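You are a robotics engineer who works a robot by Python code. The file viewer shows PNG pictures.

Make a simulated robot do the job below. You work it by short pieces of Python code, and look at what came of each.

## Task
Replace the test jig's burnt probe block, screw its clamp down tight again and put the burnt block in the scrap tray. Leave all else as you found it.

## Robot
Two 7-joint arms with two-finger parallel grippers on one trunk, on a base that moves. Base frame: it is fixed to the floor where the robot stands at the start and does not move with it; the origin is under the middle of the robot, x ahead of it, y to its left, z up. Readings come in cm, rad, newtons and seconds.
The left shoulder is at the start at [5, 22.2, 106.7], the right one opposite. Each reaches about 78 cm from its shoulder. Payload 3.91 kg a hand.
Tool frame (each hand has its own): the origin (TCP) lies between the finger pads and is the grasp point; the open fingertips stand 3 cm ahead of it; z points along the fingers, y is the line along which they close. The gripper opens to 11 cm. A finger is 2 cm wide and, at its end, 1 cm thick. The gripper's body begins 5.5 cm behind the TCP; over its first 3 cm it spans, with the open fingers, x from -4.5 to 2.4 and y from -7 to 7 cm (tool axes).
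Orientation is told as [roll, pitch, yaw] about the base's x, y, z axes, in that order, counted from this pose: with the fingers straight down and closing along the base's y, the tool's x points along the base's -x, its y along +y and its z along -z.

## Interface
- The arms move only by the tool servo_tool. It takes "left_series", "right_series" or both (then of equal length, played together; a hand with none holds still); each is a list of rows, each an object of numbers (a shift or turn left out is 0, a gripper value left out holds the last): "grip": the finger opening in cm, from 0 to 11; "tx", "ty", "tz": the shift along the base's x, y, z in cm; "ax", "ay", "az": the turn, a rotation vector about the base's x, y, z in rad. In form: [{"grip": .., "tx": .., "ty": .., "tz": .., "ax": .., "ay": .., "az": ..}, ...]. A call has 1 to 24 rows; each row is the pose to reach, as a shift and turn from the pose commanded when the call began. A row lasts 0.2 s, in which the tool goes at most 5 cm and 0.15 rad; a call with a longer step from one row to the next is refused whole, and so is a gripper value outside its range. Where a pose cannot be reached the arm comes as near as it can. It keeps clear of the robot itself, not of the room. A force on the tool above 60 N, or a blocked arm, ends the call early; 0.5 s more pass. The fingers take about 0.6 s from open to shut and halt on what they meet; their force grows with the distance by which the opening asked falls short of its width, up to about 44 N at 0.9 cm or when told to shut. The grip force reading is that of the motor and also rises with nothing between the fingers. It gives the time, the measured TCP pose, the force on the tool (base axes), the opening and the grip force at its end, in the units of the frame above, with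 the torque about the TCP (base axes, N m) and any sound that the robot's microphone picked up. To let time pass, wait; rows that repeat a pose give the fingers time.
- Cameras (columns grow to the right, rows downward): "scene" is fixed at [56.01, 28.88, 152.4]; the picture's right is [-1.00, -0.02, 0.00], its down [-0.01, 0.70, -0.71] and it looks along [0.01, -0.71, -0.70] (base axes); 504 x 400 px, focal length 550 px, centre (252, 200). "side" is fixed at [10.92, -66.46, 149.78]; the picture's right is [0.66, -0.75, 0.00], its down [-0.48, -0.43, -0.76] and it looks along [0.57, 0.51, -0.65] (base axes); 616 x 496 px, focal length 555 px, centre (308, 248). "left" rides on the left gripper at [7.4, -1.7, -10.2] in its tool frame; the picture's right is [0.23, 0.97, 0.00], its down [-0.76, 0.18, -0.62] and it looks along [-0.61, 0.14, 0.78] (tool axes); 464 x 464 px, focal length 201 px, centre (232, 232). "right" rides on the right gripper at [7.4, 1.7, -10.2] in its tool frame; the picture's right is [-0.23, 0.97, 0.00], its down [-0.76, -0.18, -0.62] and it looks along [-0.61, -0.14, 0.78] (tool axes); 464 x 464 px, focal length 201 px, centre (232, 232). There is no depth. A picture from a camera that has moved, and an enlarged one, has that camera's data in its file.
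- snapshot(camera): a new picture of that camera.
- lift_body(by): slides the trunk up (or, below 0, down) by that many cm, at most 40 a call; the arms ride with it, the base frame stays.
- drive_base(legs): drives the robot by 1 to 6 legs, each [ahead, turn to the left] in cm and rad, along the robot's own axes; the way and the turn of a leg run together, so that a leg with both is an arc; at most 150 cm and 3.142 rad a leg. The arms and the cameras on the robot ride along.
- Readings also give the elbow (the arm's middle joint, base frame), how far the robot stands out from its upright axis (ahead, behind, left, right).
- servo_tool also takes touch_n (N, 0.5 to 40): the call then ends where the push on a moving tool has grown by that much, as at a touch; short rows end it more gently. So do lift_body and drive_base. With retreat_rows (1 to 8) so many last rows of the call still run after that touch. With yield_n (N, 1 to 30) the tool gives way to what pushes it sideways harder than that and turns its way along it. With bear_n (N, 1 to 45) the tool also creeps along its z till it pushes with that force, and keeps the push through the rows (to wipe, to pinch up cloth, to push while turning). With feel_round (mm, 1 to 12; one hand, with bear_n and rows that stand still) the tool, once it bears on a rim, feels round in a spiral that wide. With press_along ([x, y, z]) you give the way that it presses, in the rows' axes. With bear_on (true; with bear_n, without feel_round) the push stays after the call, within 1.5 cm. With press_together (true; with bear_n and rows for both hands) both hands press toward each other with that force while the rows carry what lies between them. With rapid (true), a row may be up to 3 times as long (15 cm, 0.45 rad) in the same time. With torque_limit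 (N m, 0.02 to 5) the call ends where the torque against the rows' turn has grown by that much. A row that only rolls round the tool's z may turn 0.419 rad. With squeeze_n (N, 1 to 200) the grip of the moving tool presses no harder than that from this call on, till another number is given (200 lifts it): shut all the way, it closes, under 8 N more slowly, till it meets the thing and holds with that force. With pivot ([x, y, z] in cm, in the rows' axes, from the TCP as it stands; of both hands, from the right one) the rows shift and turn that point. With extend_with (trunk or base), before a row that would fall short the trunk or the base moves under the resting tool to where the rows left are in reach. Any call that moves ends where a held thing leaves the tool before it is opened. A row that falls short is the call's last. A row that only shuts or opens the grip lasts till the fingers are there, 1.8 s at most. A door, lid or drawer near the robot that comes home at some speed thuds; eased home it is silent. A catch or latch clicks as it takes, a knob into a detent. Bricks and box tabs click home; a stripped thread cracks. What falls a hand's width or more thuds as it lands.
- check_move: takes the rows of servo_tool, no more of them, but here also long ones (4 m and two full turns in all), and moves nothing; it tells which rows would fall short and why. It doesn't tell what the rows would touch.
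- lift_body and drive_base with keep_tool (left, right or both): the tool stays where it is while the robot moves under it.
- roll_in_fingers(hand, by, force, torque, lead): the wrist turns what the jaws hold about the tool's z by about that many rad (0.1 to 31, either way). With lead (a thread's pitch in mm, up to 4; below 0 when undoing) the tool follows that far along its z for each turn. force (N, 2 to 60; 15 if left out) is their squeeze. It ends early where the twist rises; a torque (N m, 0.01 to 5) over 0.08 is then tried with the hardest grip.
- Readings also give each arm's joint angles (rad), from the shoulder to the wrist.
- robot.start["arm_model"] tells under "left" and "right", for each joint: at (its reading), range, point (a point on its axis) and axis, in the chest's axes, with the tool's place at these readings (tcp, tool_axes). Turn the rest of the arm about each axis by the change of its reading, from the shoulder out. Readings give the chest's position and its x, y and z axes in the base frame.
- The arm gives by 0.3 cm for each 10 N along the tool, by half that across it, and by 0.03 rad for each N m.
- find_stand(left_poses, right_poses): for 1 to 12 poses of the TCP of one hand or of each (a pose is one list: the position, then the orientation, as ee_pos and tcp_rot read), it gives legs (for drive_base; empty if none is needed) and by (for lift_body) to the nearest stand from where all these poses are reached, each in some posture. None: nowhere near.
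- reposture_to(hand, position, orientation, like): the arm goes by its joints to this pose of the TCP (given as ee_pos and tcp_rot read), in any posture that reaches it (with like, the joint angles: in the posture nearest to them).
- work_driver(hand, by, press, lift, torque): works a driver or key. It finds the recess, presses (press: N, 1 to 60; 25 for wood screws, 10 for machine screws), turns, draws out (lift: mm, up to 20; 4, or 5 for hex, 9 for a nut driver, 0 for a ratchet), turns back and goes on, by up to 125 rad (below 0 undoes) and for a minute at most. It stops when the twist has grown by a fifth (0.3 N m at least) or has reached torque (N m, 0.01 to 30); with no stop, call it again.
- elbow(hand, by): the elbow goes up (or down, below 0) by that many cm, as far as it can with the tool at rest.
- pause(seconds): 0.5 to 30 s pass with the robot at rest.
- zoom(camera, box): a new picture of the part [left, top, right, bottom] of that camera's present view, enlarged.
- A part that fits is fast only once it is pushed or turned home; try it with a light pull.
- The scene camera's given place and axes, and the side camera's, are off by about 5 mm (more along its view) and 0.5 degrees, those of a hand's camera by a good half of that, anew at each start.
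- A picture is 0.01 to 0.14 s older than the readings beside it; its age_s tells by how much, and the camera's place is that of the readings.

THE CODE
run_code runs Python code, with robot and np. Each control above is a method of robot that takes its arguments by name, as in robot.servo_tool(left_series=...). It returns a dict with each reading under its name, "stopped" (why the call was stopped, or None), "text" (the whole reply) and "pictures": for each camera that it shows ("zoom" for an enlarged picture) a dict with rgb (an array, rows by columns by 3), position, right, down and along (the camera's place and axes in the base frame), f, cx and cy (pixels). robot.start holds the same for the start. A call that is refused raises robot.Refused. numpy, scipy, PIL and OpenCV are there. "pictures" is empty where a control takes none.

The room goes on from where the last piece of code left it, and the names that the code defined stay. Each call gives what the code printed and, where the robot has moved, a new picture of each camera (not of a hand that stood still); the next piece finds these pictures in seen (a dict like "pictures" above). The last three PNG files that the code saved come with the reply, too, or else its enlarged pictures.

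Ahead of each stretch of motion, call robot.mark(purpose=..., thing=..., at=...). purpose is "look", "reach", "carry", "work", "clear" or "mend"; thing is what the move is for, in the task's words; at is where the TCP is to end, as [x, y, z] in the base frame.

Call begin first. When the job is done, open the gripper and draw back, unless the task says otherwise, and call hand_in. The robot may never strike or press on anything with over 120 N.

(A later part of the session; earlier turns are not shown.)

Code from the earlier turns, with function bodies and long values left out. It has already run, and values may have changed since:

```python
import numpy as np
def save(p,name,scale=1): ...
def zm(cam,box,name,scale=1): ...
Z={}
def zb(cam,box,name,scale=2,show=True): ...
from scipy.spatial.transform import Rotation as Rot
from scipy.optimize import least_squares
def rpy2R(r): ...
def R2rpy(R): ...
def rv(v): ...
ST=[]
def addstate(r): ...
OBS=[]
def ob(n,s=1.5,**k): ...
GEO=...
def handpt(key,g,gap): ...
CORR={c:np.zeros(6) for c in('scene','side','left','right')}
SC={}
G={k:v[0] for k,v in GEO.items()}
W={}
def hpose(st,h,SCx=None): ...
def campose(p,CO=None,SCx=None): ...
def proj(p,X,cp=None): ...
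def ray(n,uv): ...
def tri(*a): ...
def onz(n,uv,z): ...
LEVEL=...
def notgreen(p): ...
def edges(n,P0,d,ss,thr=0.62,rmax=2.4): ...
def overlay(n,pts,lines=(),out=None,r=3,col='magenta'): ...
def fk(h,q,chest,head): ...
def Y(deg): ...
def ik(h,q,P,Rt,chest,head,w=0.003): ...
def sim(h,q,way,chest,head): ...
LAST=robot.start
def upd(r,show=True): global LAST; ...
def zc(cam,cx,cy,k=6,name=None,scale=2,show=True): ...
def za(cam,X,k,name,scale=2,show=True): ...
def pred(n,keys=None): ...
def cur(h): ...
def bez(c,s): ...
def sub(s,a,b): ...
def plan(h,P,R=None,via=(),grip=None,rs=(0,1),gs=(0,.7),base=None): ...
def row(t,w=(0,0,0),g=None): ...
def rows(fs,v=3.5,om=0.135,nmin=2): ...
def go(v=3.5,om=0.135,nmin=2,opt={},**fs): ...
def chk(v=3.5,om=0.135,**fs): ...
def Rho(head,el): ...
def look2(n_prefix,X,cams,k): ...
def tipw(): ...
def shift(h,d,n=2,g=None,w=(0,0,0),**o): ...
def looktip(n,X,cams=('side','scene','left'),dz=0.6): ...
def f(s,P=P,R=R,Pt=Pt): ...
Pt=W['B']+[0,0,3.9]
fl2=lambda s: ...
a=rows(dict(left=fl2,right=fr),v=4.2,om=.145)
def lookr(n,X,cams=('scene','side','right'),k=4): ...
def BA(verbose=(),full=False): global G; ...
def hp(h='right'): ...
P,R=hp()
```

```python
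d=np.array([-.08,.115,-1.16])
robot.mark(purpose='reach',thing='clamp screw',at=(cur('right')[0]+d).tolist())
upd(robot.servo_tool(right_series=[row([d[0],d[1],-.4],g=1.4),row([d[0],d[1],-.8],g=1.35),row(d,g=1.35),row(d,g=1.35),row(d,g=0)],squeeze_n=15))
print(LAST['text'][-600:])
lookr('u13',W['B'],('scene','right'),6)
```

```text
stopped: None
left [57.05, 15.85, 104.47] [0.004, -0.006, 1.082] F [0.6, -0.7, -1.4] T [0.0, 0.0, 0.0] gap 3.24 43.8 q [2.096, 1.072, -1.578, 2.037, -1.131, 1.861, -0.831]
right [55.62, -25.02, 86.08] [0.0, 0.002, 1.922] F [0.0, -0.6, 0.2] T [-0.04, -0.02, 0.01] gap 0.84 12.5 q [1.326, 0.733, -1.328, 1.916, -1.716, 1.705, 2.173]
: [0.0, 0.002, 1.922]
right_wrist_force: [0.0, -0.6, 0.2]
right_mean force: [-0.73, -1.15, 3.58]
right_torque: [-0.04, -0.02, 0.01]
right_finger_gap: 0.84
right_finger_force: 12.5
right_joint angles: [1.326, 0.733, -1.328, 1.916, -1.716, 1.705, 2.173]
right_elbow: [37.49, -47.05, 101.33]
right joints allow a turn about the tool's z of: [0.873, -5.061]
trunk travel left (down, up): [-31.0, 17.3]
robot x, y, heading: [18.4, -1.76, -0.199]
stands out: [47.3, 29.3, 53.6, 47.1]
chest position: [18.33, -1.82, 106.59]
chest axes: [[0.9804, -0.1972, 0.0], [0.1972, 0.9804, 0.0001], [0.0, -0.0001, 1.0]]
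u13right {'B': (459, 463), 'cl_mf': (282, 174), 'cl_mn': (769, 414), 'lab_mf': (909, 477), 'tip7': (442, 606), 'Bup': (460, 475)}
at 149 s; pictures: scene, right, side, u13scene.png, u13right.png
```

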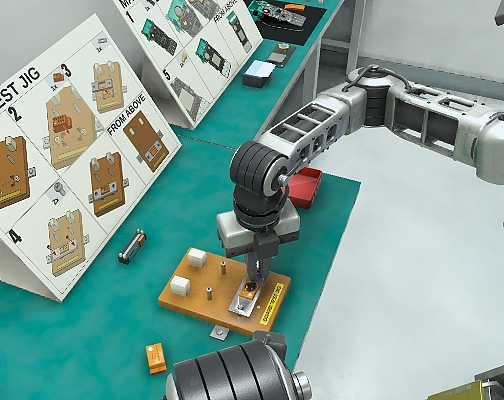

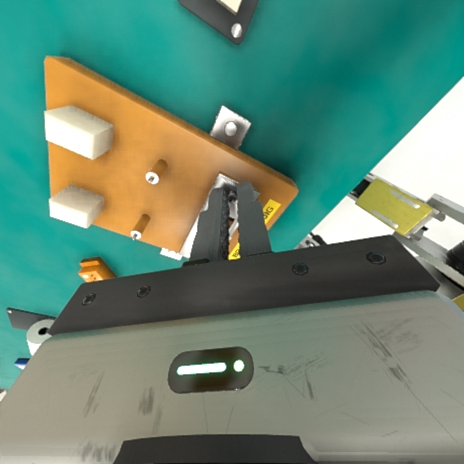

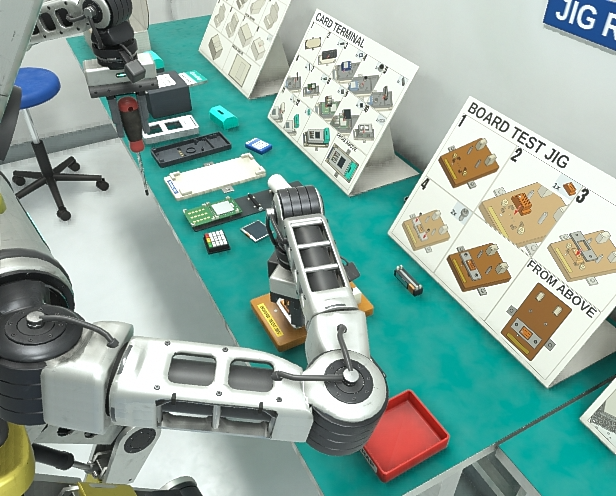

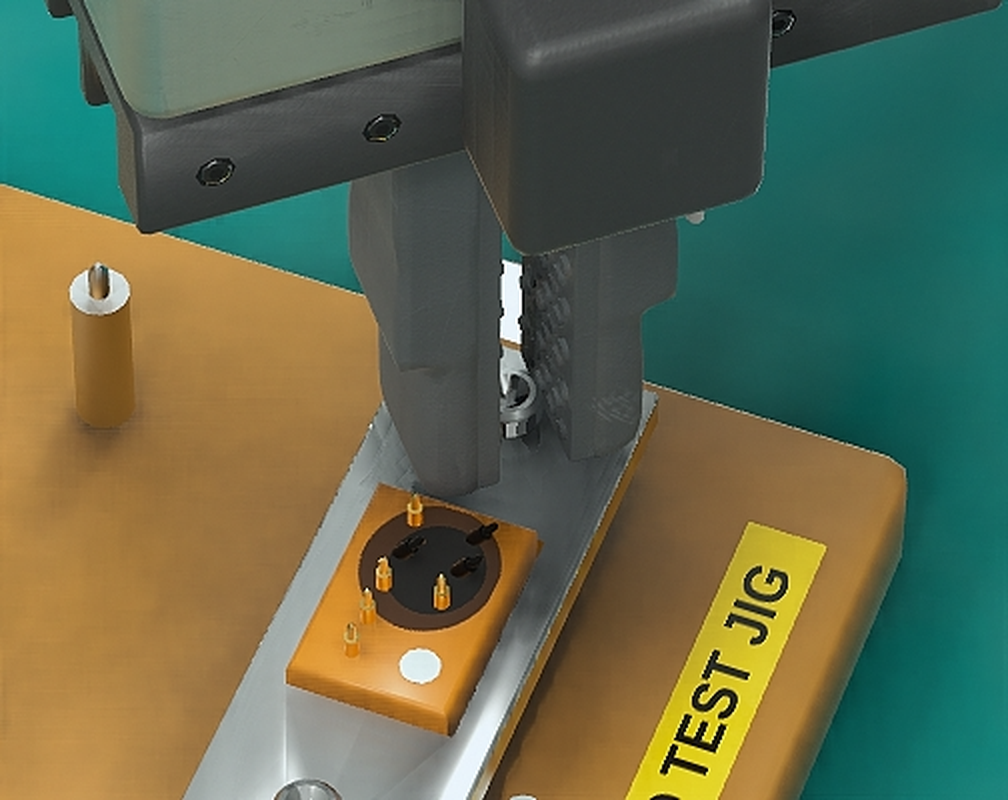

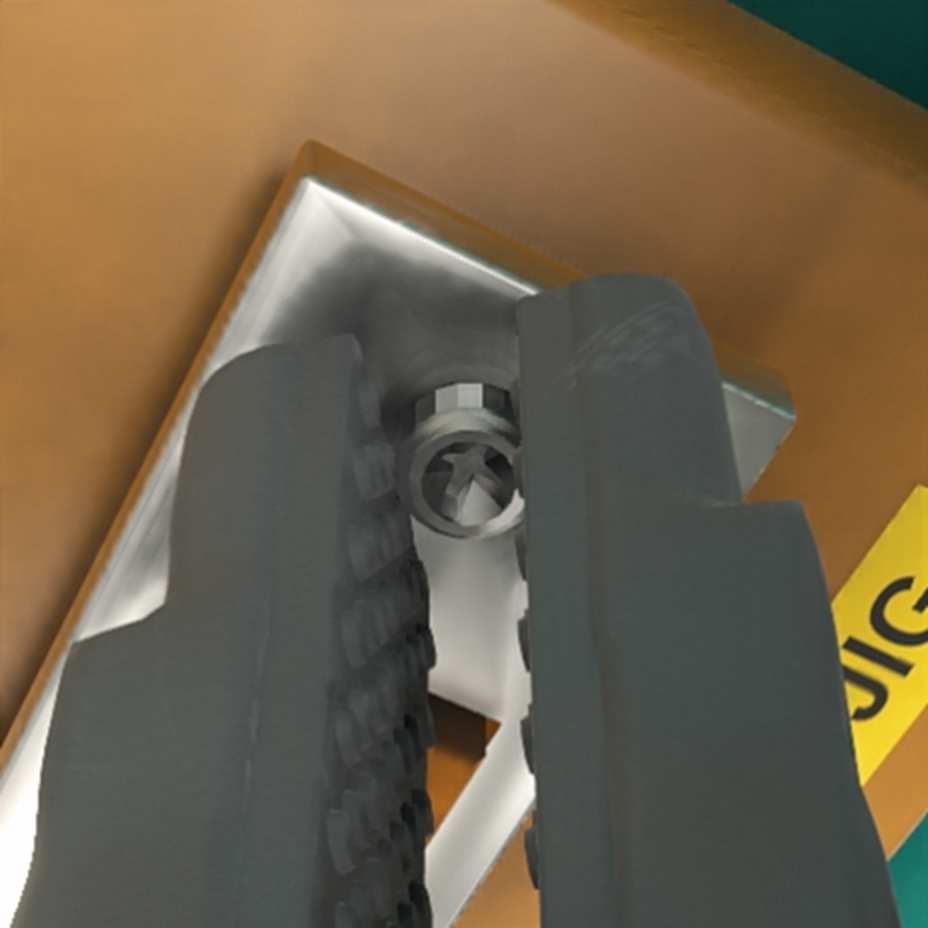

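```python
def prof(tot,step=0.41):
    for n in range(2,25):
        k=np.arange(n); sp=np.minimum(1,np.minimum((k+1)/2.,(n-k)/2.))
        if sp.sum()*step>=abs(tot): break
    return np.cumsum(sp)/sp.sum()
def roll(ang,dz=0,g=None,pre=(),post=(),t0=(0,0,0),show=False,**o):
    ax=-cur('right')[1][:,2]
    rs=[row(np.array(t0)+[0,0,dz*s],ax*ang*s,g) for s in prof(ang)]
    rs=[row(t,g=gg) for t,gg in pre]+rs+[row(t,ax*ang,gg) for t,gg in post]
    r=upd(robot.servo_tool(right_series=rs,**o),False); brief(r); return r
def brief(r,h='right'):
    print(r['clock'],'stop',r.get('stopped'),r[h+'_ee_pos'],r[h+'_tcp_rot'],'F',r[h+'_wrist_force'],r.get(h+'_mean force'),'T',r[h+'_torque'],'gap',r[h+'_finger_gap'],r[h+'_finger_force'],'j7',r[h+'_joint angles'][6],{k:v for k,v in r.items() if 'sound' in k or 'heard' in k})
robot.mark(purpose='work',thing='clamp screw',at=cur('right')[0].tolist())
try: r=roll(4.8,0.06,torque_limit=0.15)
except robot.Refused as e: print(e)
lookr('u14',W['B'],('scene','right'),6)
```

```text
152.0 stop None [55.77, -25.13, 86.16] [-0.001, -0.004, 0.44] F [4.7, -0.7, 0.0] None T [-0.05, -0.11, 0.01] gap 0.84 12.2 j7 -2.62 {}
u14right {'B': (466, 459), 'cl_mf': (197, 547), 'cl_mn': (478, 128), 'tip7': (519, 575), 'Bup': (467, 469)}
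at 152 s; pictures: scene, right, side, u14scene.png, u14right.png
```

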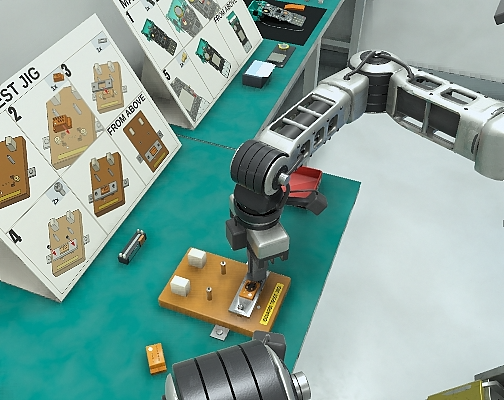

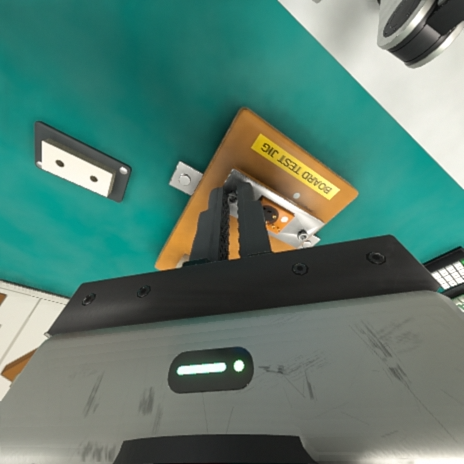

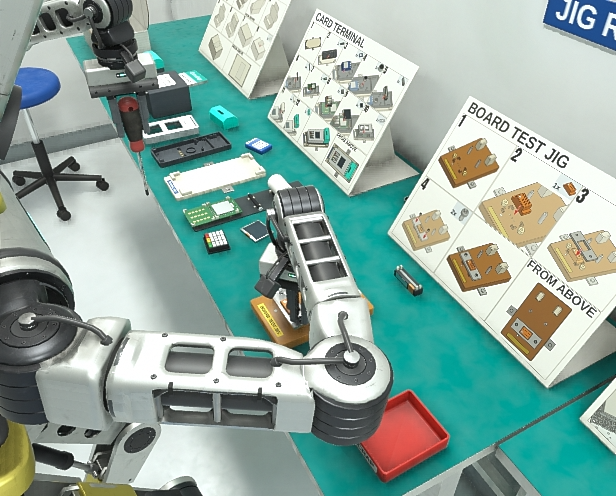

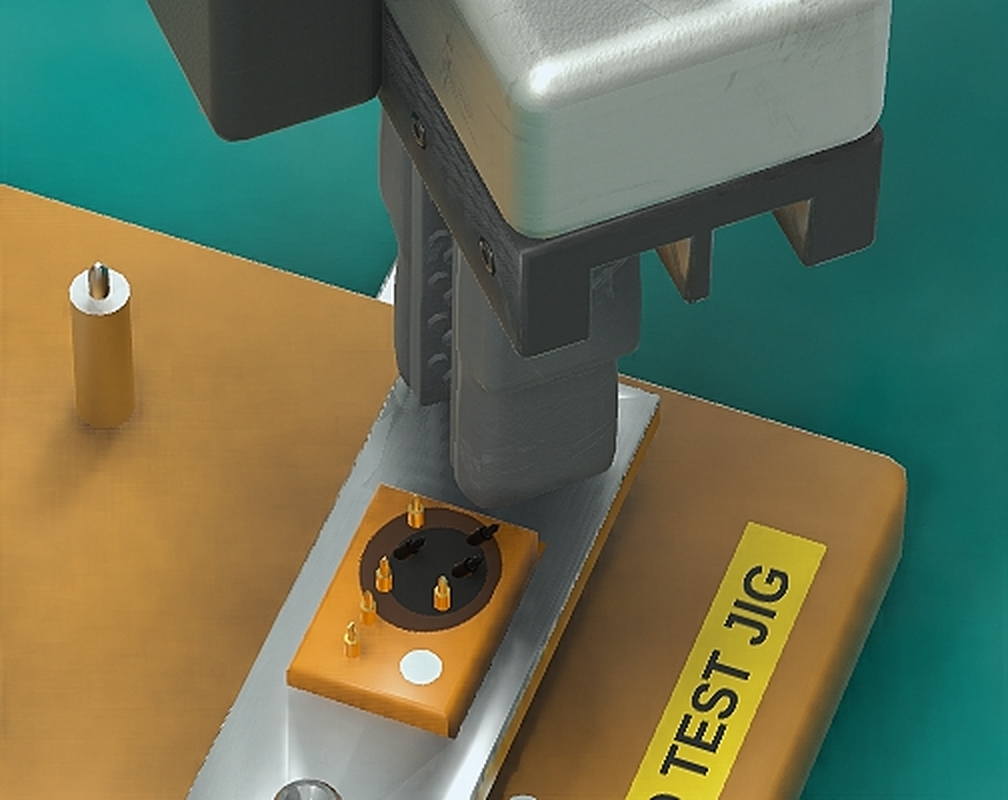

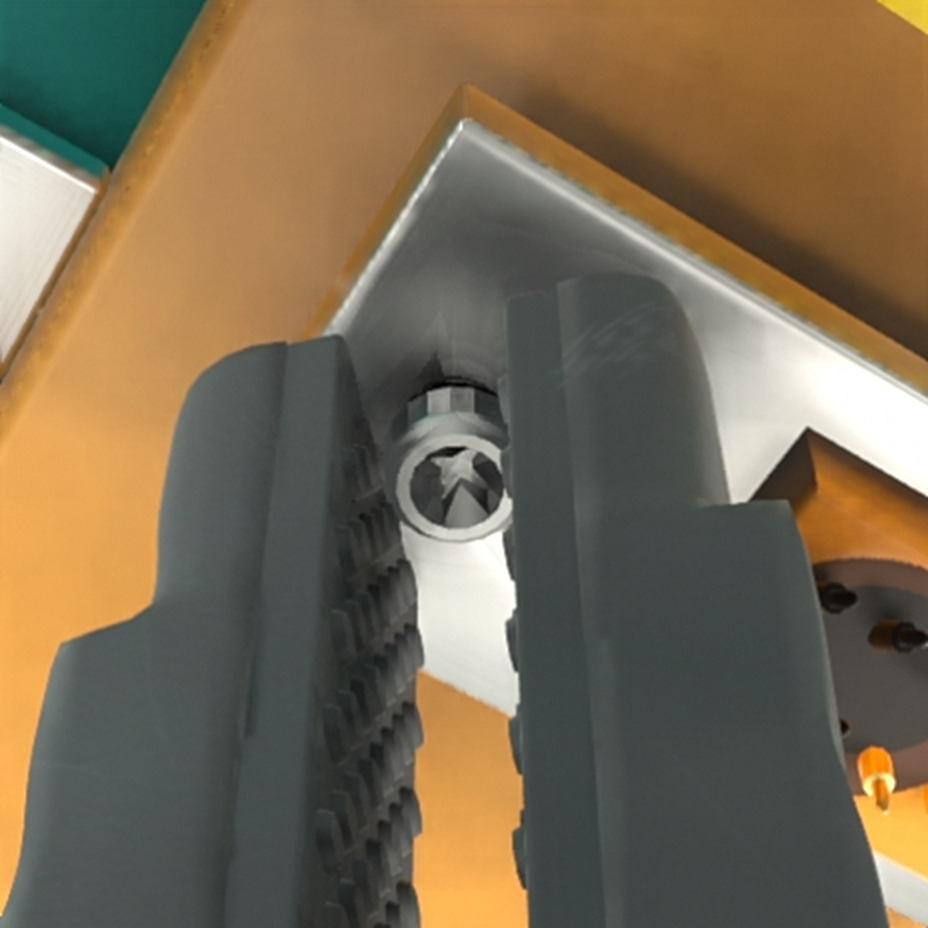

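```python
def j7(): return LAST['right_joint angles'][6]
def back(ang,dz,dxy=(0,0),lift=0.55,g=1.3):
    # let go, rise over the head, roll back, come down by dz (from here) and pinch again
    up=np.array([dxy[0],dxy[1],lift]); dn=np.array([dxy[0],dxy[1],dz])
    return roll(ang,0,g,pre=[([0,0,0],g),(up,g),],t0=up,post=[((up+dn)/2,g),(dn,g),(dn,0)],squeeze_n=15)
def undo(ang=4.65,pull=0.12):
    dz=0.08*ang/6.283+pull
    return roll(ang,dz,post=[([0,0,dz],None)]*2,torque_limit=0.15)
robot.mark(purpose='work',thing='clamp screw',at=(cur('right')[0]+[0,0,.3]).tolist())
r=back(-(2.75-j7()),0,(0.03,0),g=1.22)
if not r['stopped'] and 0.7<r['right_finger_gap']<0.95: r=undo()
lookr('u15',W['B'],('scene','right'),6)
```

```text
157.0 stop None [55.73, -25.09, 86.21] [-0.002, 0.005, 1.351] F [0.0, -0.1, -0.5] None T [-0.02, -0.06, 0.01] gap 0.82 23.2 j7 2.745 {}
160.1 stop None [55.61, -25.01, 86.2] [-0.005, -0.013, -0.274] F [0.9, -2.9, -0.4] [1.86, -3.0, 0.13] T [-0.08, -0.07, -0.03] gap 0.81 24.2 j7 -1.897 {}
u15right {'B': (467, 466), 'cl_mf': (357, 667), 'cl_mn': (262, 209), 'tabm': (54, 571), 'tip7': (520, 550), 'Bup': (467, 476)}
at 160 s; pictures: scene, right, side, u15scene.png, u15right.png
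```

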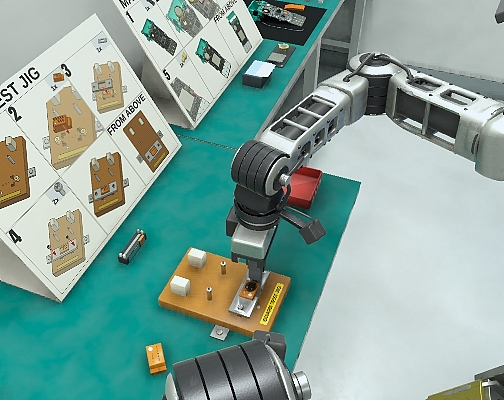

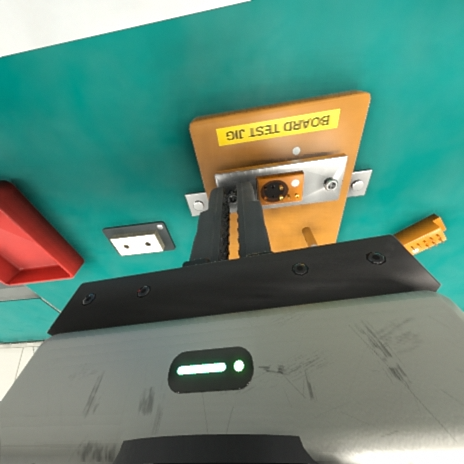

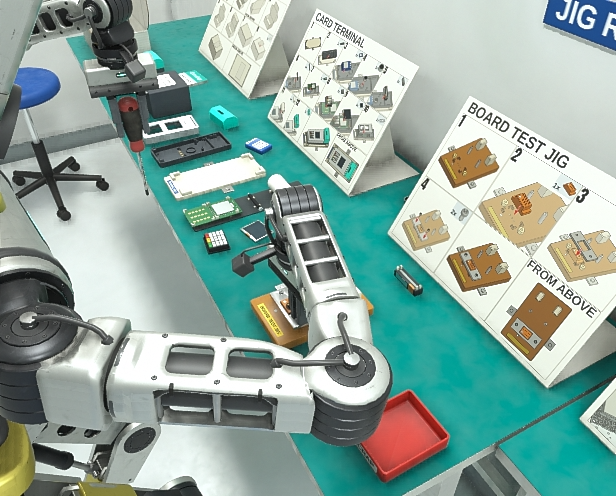

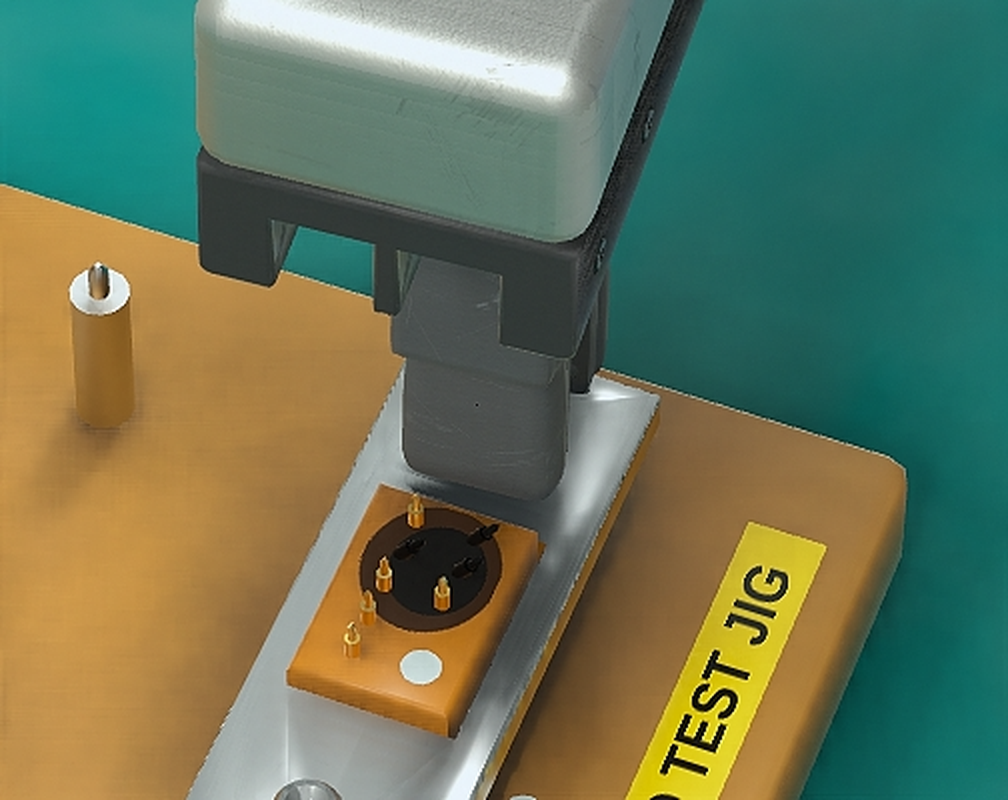

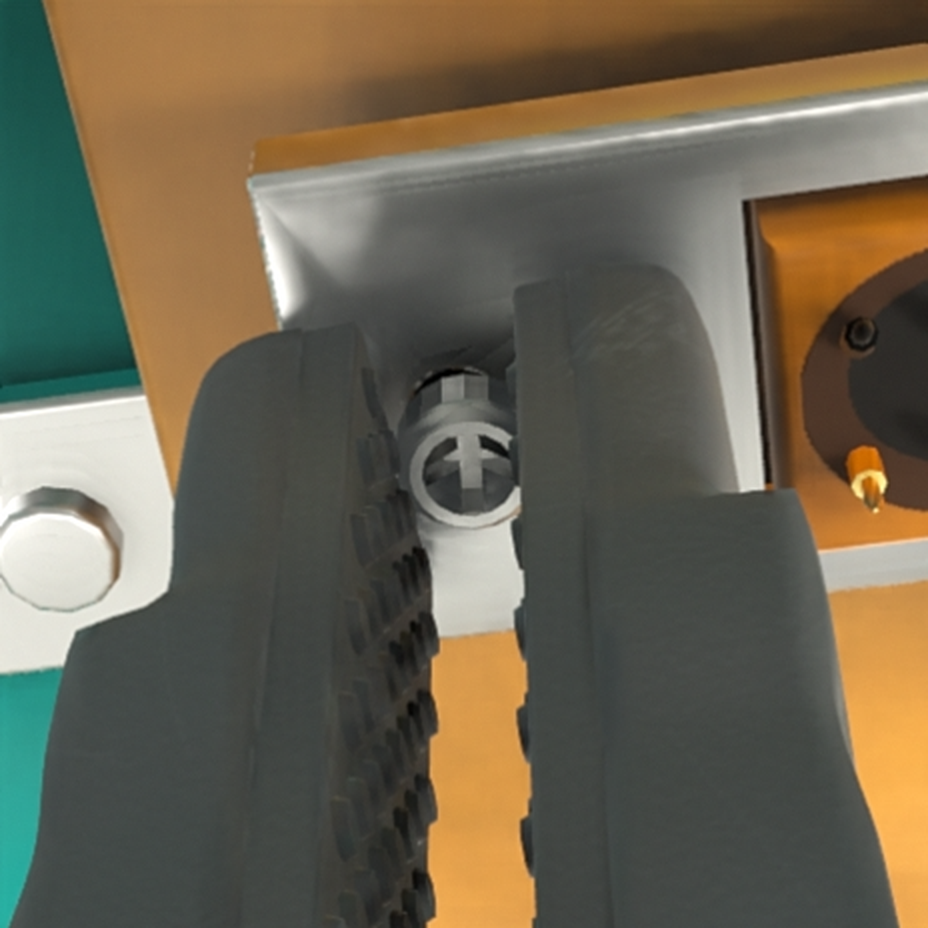

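```python
def roll(ang,dz=0,g=None,pre=(),post=(),t0=(0,0,0),level=0,**o):
    z=cur('right')[1][:,2]; w=np.cross(z,[0,0,-1.])*level
    W_=lambda s:Rot.from_matrix(rv([0,0,ang*s])@rv(w*s)).as_rotvec()
    rs=[row(np.array(t0)+[0,0,dz*s],W_(s),g) for s in prof(ang)]
    rs=[row(t,g=gg) for t,gg in pre]+rs+[row(t,W_(1),gg) for t,gg in post]
    r=upd(robot.servo_tool(right_series=rs,**o),False); brief(r); return r
def back(ang,dz,dxy=(0,0),lift=0.55,g=1.3,level=0):
    up=np.array([dxy[0],dxy[1],lift]); dn=np.array([dxy[0],dxy[1],dz])
    return roll(ang,0,g,pre=[([0,0,0],g),(up,g),],t0=up,post=[((up+dn)/2,g),(dn,g),(dn,0)],level=level,squeeze_n=15)
def undo(ang=4.65,pull=0.25):
    dz=0.08*ang/6.283
    return roll(ang,dz,post=[([0,0,dz+pull],None)]*3 if pull else [],torque_limit=0.15)
r=back(-(2.75-j7()),-0.1,(0.02,-0.03),lift=0.5,level=0.7)
za('scene',W['B'],6,'u16a')
if not r['stopped'] and 0.7<r['right_finger_gap']<0.95: r=undo()
lookr('u16',W['B'],('right',),6)
print(proj('u16a',W['B']),proj('u16a',W['B']+[0,0,.5]))
```

```text
164.6 stop None [55.68, -25.02, 86.06] [-0.002, -0.001, 1.357] F [1.6, 0.4, -0.3] None T [-0.03, -0.06, 0.01] gap 0.83 19.4 j7 2.738 {}
167.9 stop None [55.78, -25.2, 86.17] [0.0, 0.006, -0.278] F [0.1, 0.6, -8.8] [0.14, 0.5, -6.18] T [0.0, 0.04, 0.0] gap 0.83 19.7 j7 -1.906 {}
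u16right {'B': (469, 466), 'cl_mf': (358, 675), 'cl_mn': (262, 205), 'tabm': (50, 587), 'tip7': (523, 545), 'Bup': (469, 476)}
[507.741 398.476] [508.053 374.687]
at 168 s; pictures: scene, side, u16a.png, u16right.png
```

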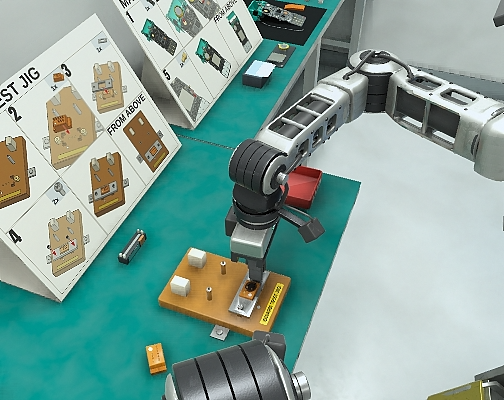

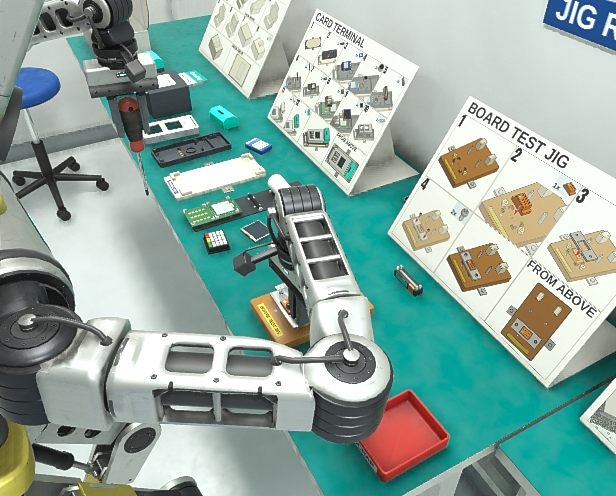

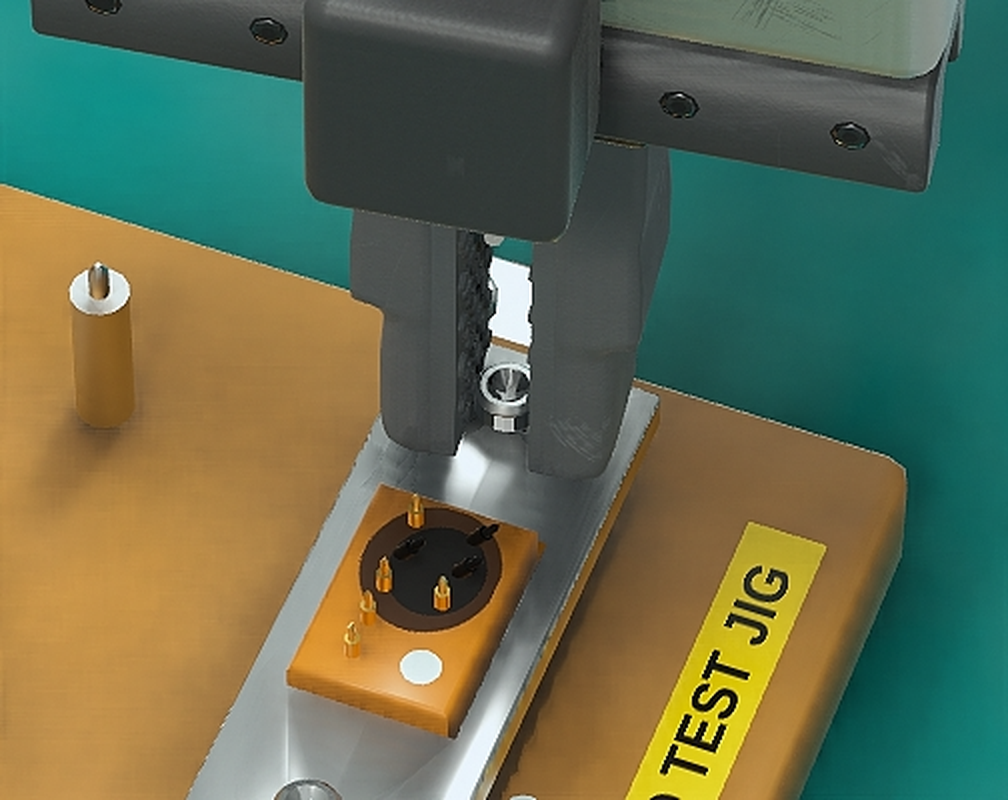

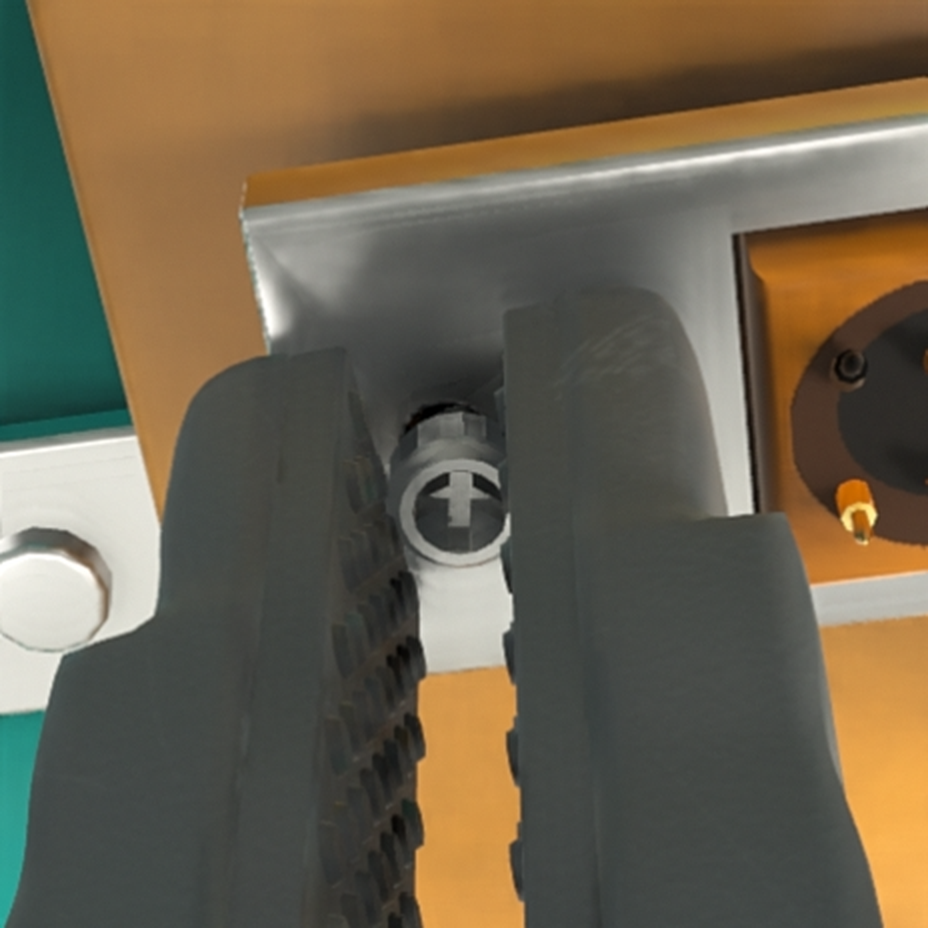

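```python
tot=22.36
for i in range(5):
    r=back(-(2.75-j7()),-0.24,lift=0.35)
    za('scene',W['B'],6,'u17a')
    if r['stopped'] or not 0.7<r['right_finger_gap']<0.95: break
    r=undo(); tot+=4.65
    if r['stopped'] or r['right_mean force'][2]>-2.0 or np.hypot(*r['right_mean force'][:2])>8: break
print(tot)
lookr('u17',W['B'],('right',),6)
```

```text
173.0 stop None [55.75, -25.03, 86.12] [0.004, 0.005, 1.345] F [-0.8, -0.3, 0.4] None T [-0.04, 0.03, 0.0] gap 0.81 30.5 j7 2.751 {}
176.3 stop None [55.78, -25.14, 86.37] [-0.003, 0.001, -0.28] F [2.8, -1.7, -6.0] [3.17, -1.82, -5.15] T [-0.03, -0.08, -0.04] gap 0.79 30.5 j7 -1.899 {}
181.2 stop None [55.71, -25.09, 86.33] [0.0, 0.007, 1.346] F [1.8, -0.7, -0.4] None T [-0.03, -0.04, 0.02] gap 0.79 20.0 j7 2.754 {}
184.5 stop None [55.63, -25.08, 86.36] [-0.005, 0.006, -0.281] F [-0.4, -1.5, -0.1] [0.58, 0.15, 0.12] T [-0.01, 0.0, 0.02] gap 0.79 20.2 j7 -1.895 {}
31.659999999999997
u17right {'B': (466, 466), 'cl_mf': (358, 670), 'cl_mn': (262, 211), 'tabm': (57, 582), 'tip7': (518, 544), 'Bup': (465, 475)}
at 185 s; pictures: scene, right, side, u17a.png, u17right.png
```

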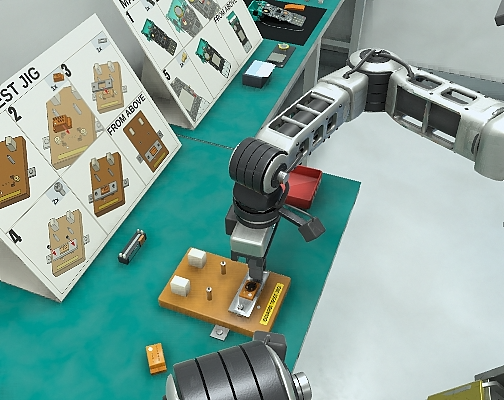

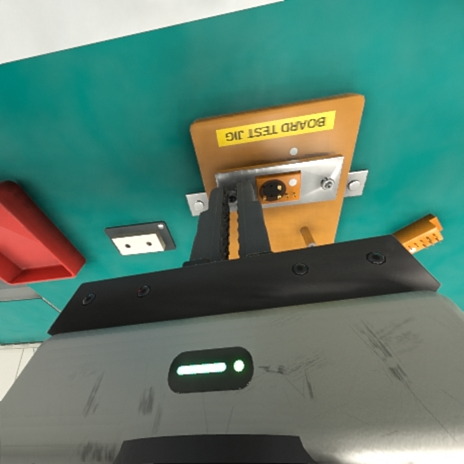

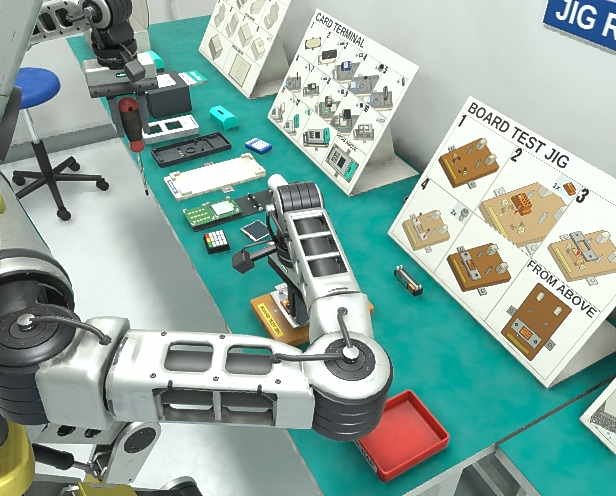

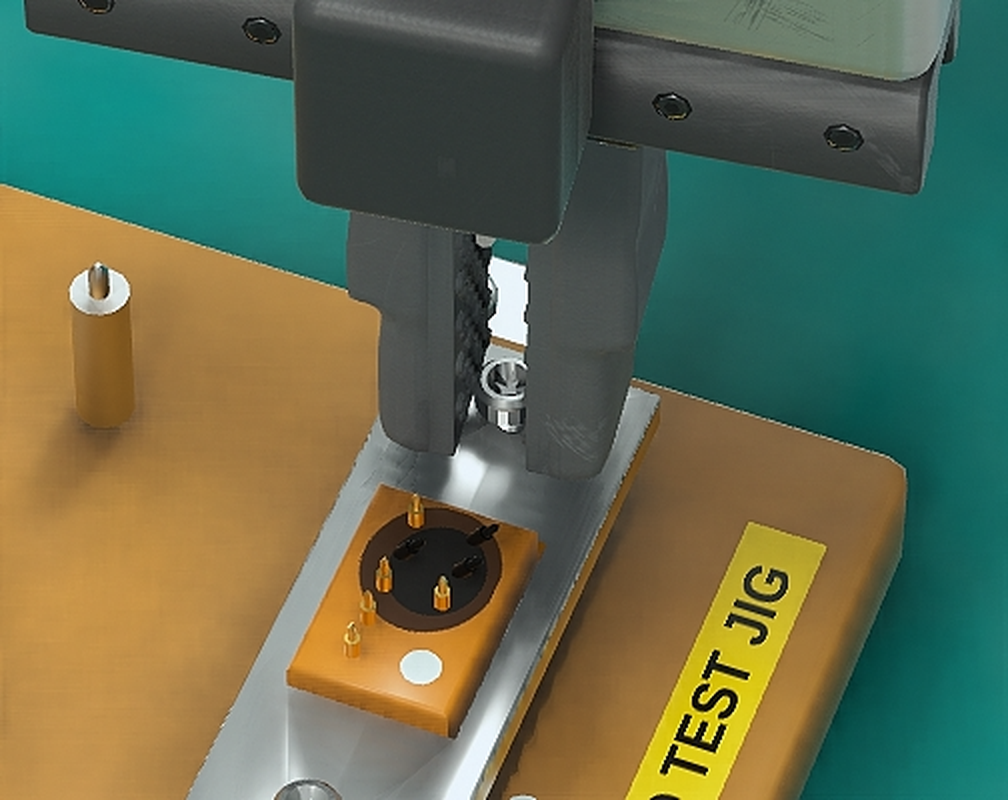

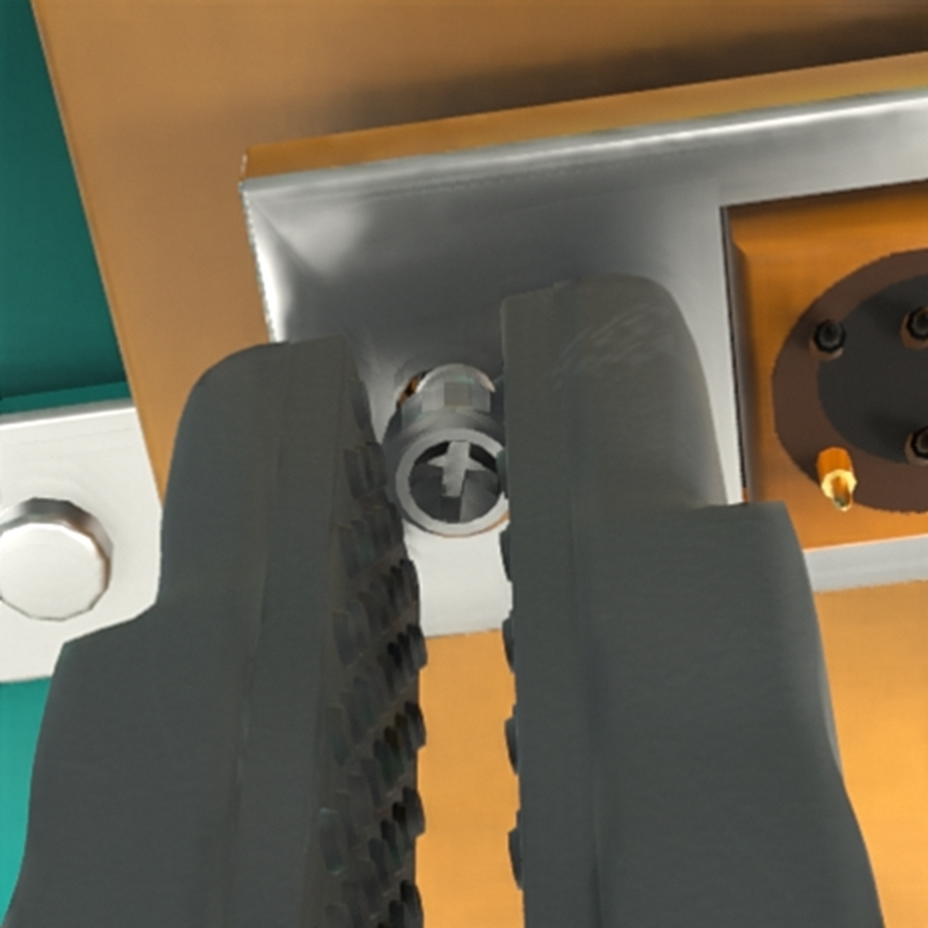

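```python
ob('u17a',H_right_bi_mm=(262,30),H_right_bi_mp=(672,106),H_right_bo_mp=(843,138),B17=(507,380)); ob('u17a',3,H_right_pad_mm=(453,454),H_right_pad_mp=(527,471))
ob('u16a',H_right_bi_mm=(268,30),H_right_bi_mp=(678,104),H_right_bo_mp=(850,136))
Pt=W['H2']+[0,0,4.35]
robot.mark(purpose='carry',thing='clamp screw to the screw rest',at=Pt.tolist())
r=upd(robot.servo_tool(right_series=[row([0,0,z]) for z in(.25,.6,1.1,1.5)],touch_n=6),False); brief(r)
if not r['stopped'] and r['right_finger_gap']>0.7:
    P=cur('right')[0]
    r=go(v=2.5,right=plan('right',Pt,Y(-20.5),via=[P+[0,-2,2],Pt+[0,0,4]]))
    za('right',W['H2'],3,'v18right'); pred('v18right'); za('scene',W['H2']+[0,0,4],5,'v18scene'); za('side',W['H2'],6,'v18side')
```

```text
185.7 stop None [55.67, -25.24, 88.05] [-0.004, 0.005, -0.284] F [0.2, -0.2, -1.0] None T [0.0, 0.0, -0.02] gap 0.9 0.6 j7 -1.894 {}
stopped: None
left [57.05, 15.86, 104.46] [0.004, -0.006, 1.082] F [0.3, 0.7, -0.7] T [0.02, 0.01, 0.01] gap 3.24 44.3 q [2.096, 1.072, -1.578, 2.037, -1.131, 1.861, -0.831]
right [56.55, -38.24, 85.66] [0.0, 0.001, -0.358] F [0.0, 0.7, -0.1] T [0.0, 0.01, -0.03] gap 0.8 20.7 q [1.426, 1.009, -1.447, 1.763, -1.642, 1.587, -2.234]
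v18right {'H1': (639, 430), 'H2': (463, 467), 'r_mf': (400, 557), 'r_mn': (352, 405), 'r_pf': (737, 491), 'r_pn': (719, 324), 'rv1': (749, 272), 'rv2': (375, 558), 't_pf': (30, 751)}
at 188 s; pictures: scene, right, side, v18right.png, v18scene.png, v18side.png
```

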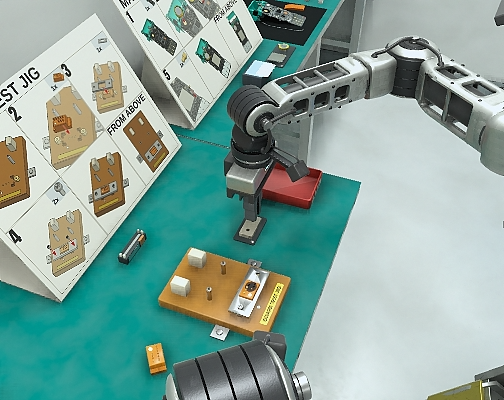

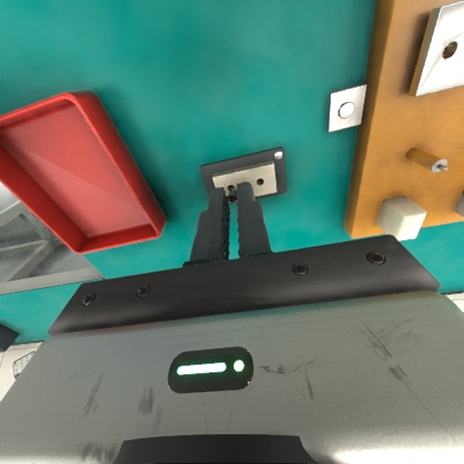

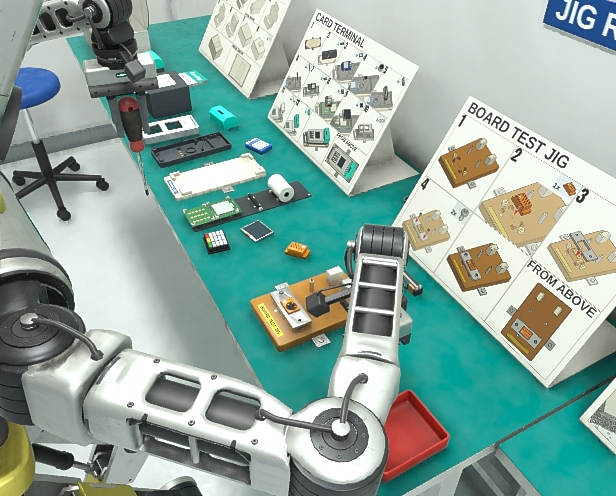

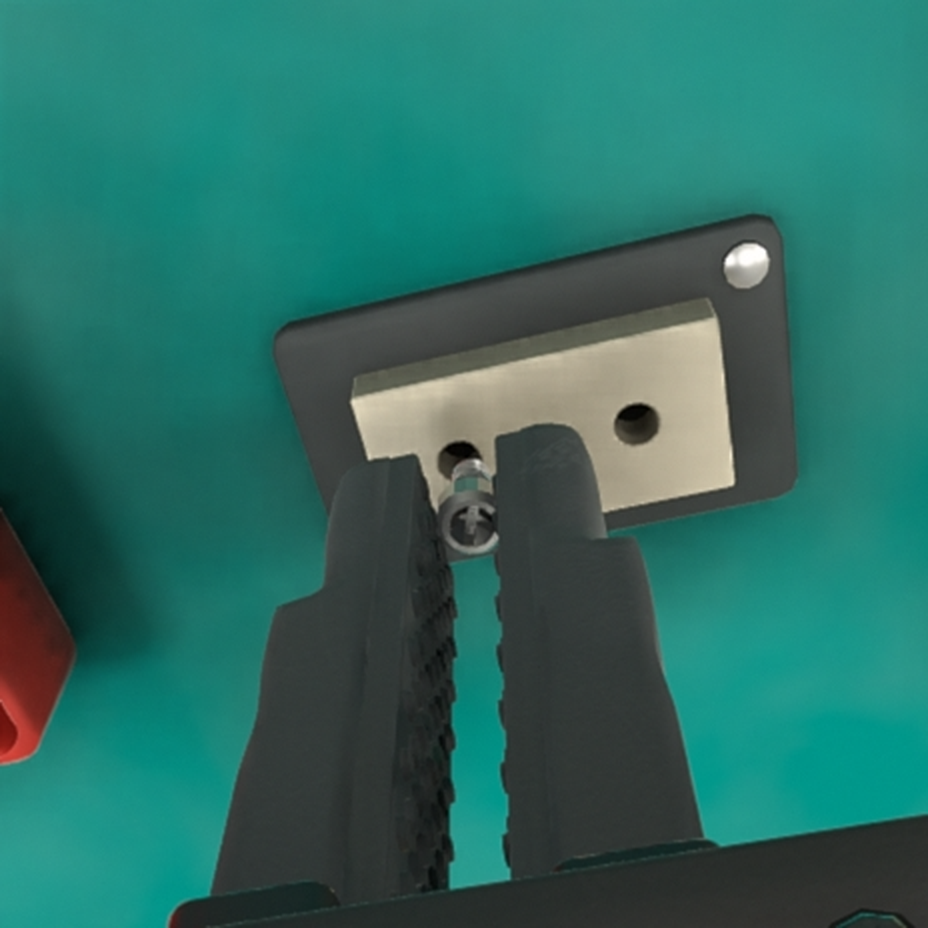

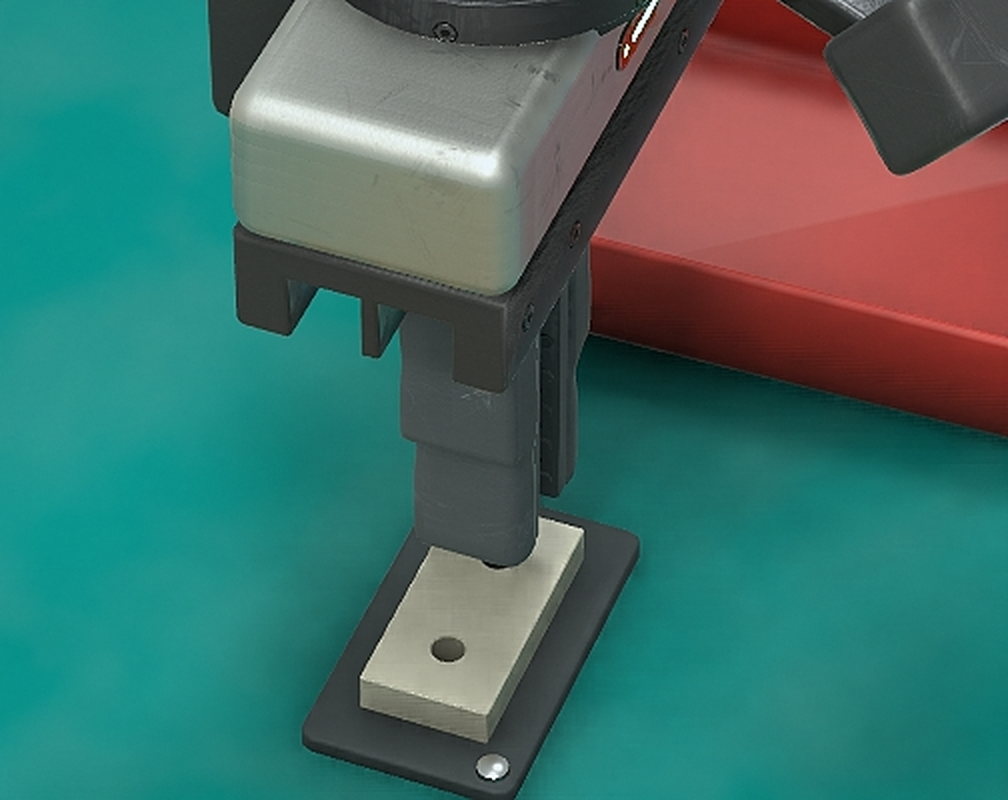

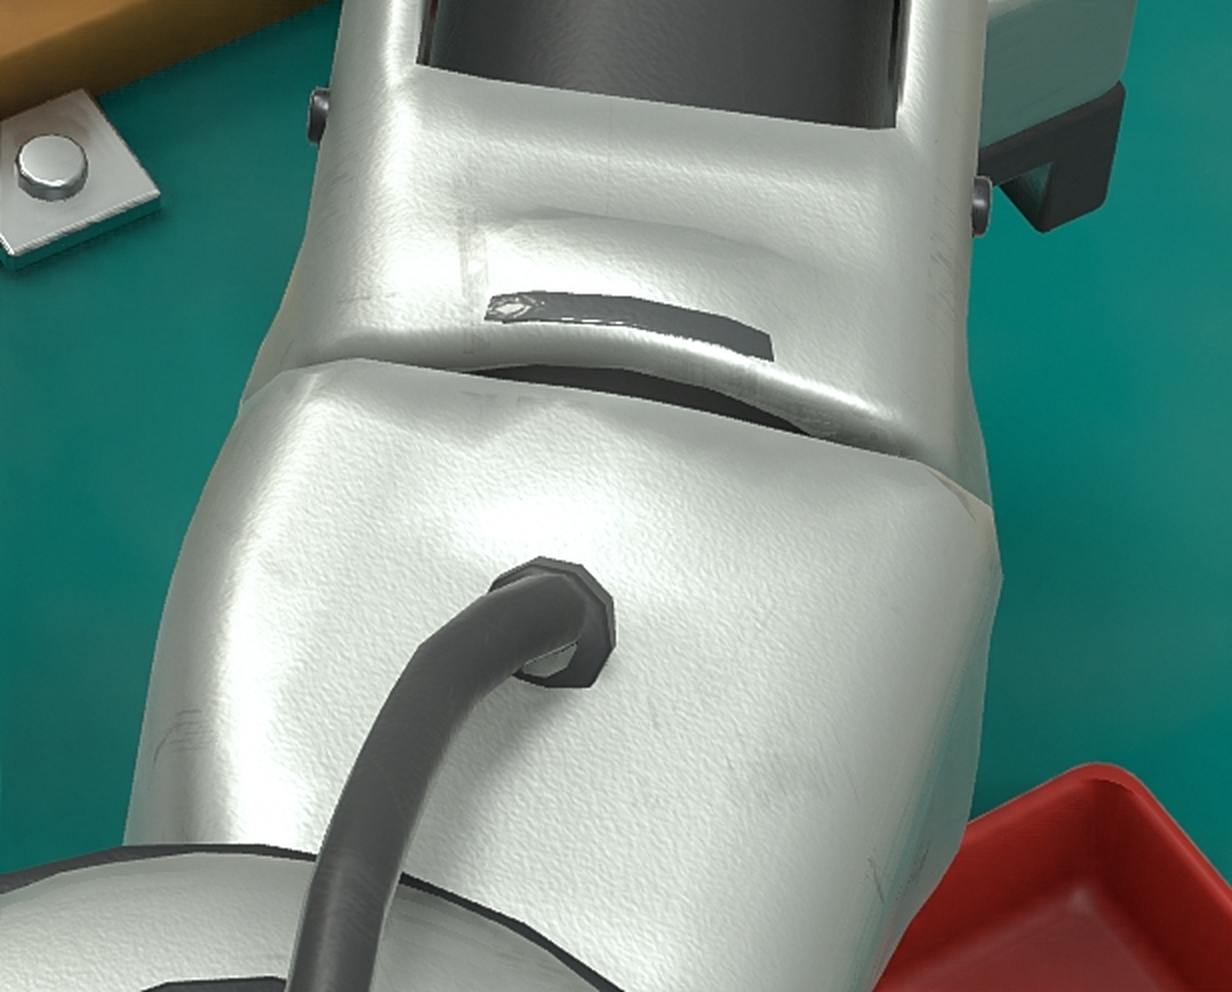

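```python
ob('v18right',H1=(637,424),H2=(459,461),r_mn=(349,400),r_pf=(735,485),r_pn=(717,317),rv1=(746,266))
ob('v18scene',2,H_right_bo_pp=(528,317),H_right_bi_pp=(575,234),H_right_bi_pm=(684,41)); ob('v18scene',3,H_right_pad_pm=(557,496))
BA(['H2'])
def intool(n,uv,z=None,y=None,x=None,h='right'):
    P,R=hpose(Z[n]['st'],h); o,d=ray(n,uv); o,d=R.T@(o-P),R.T@d
    i,v=(2,z) if z is not None else (1,y) if y is not None else (0,x)
    return o+d*(v-o[i])/d[i]
P,R=hpose(Z['u17a']['st'],'right'); o,d=ray('u17a',(507,380)); X=o+d*(W['B'][1]-o[1])/d[1]; print('top at grip',X,R.T@(X-P))
zc('right',233,195,6,'v18b')
print(intool('u17right',(455,481),z=(R.T@(X-P))[2]))
P,R=hp(); print(P,R.T@(W['H2']-P))
```

```text
rms 0.41 []
H2 [ 56.584 -38.444  81.166]
top at grip [ 55.714 -25.099  83.786] [ 0.07  -0.015  2.482]
[ 0.075 -0.008  2.482]
[ 56.626 -38.254  85.672] [-0.033 -0.193  4.506]
at 188 s; pictures: v18b.png
```

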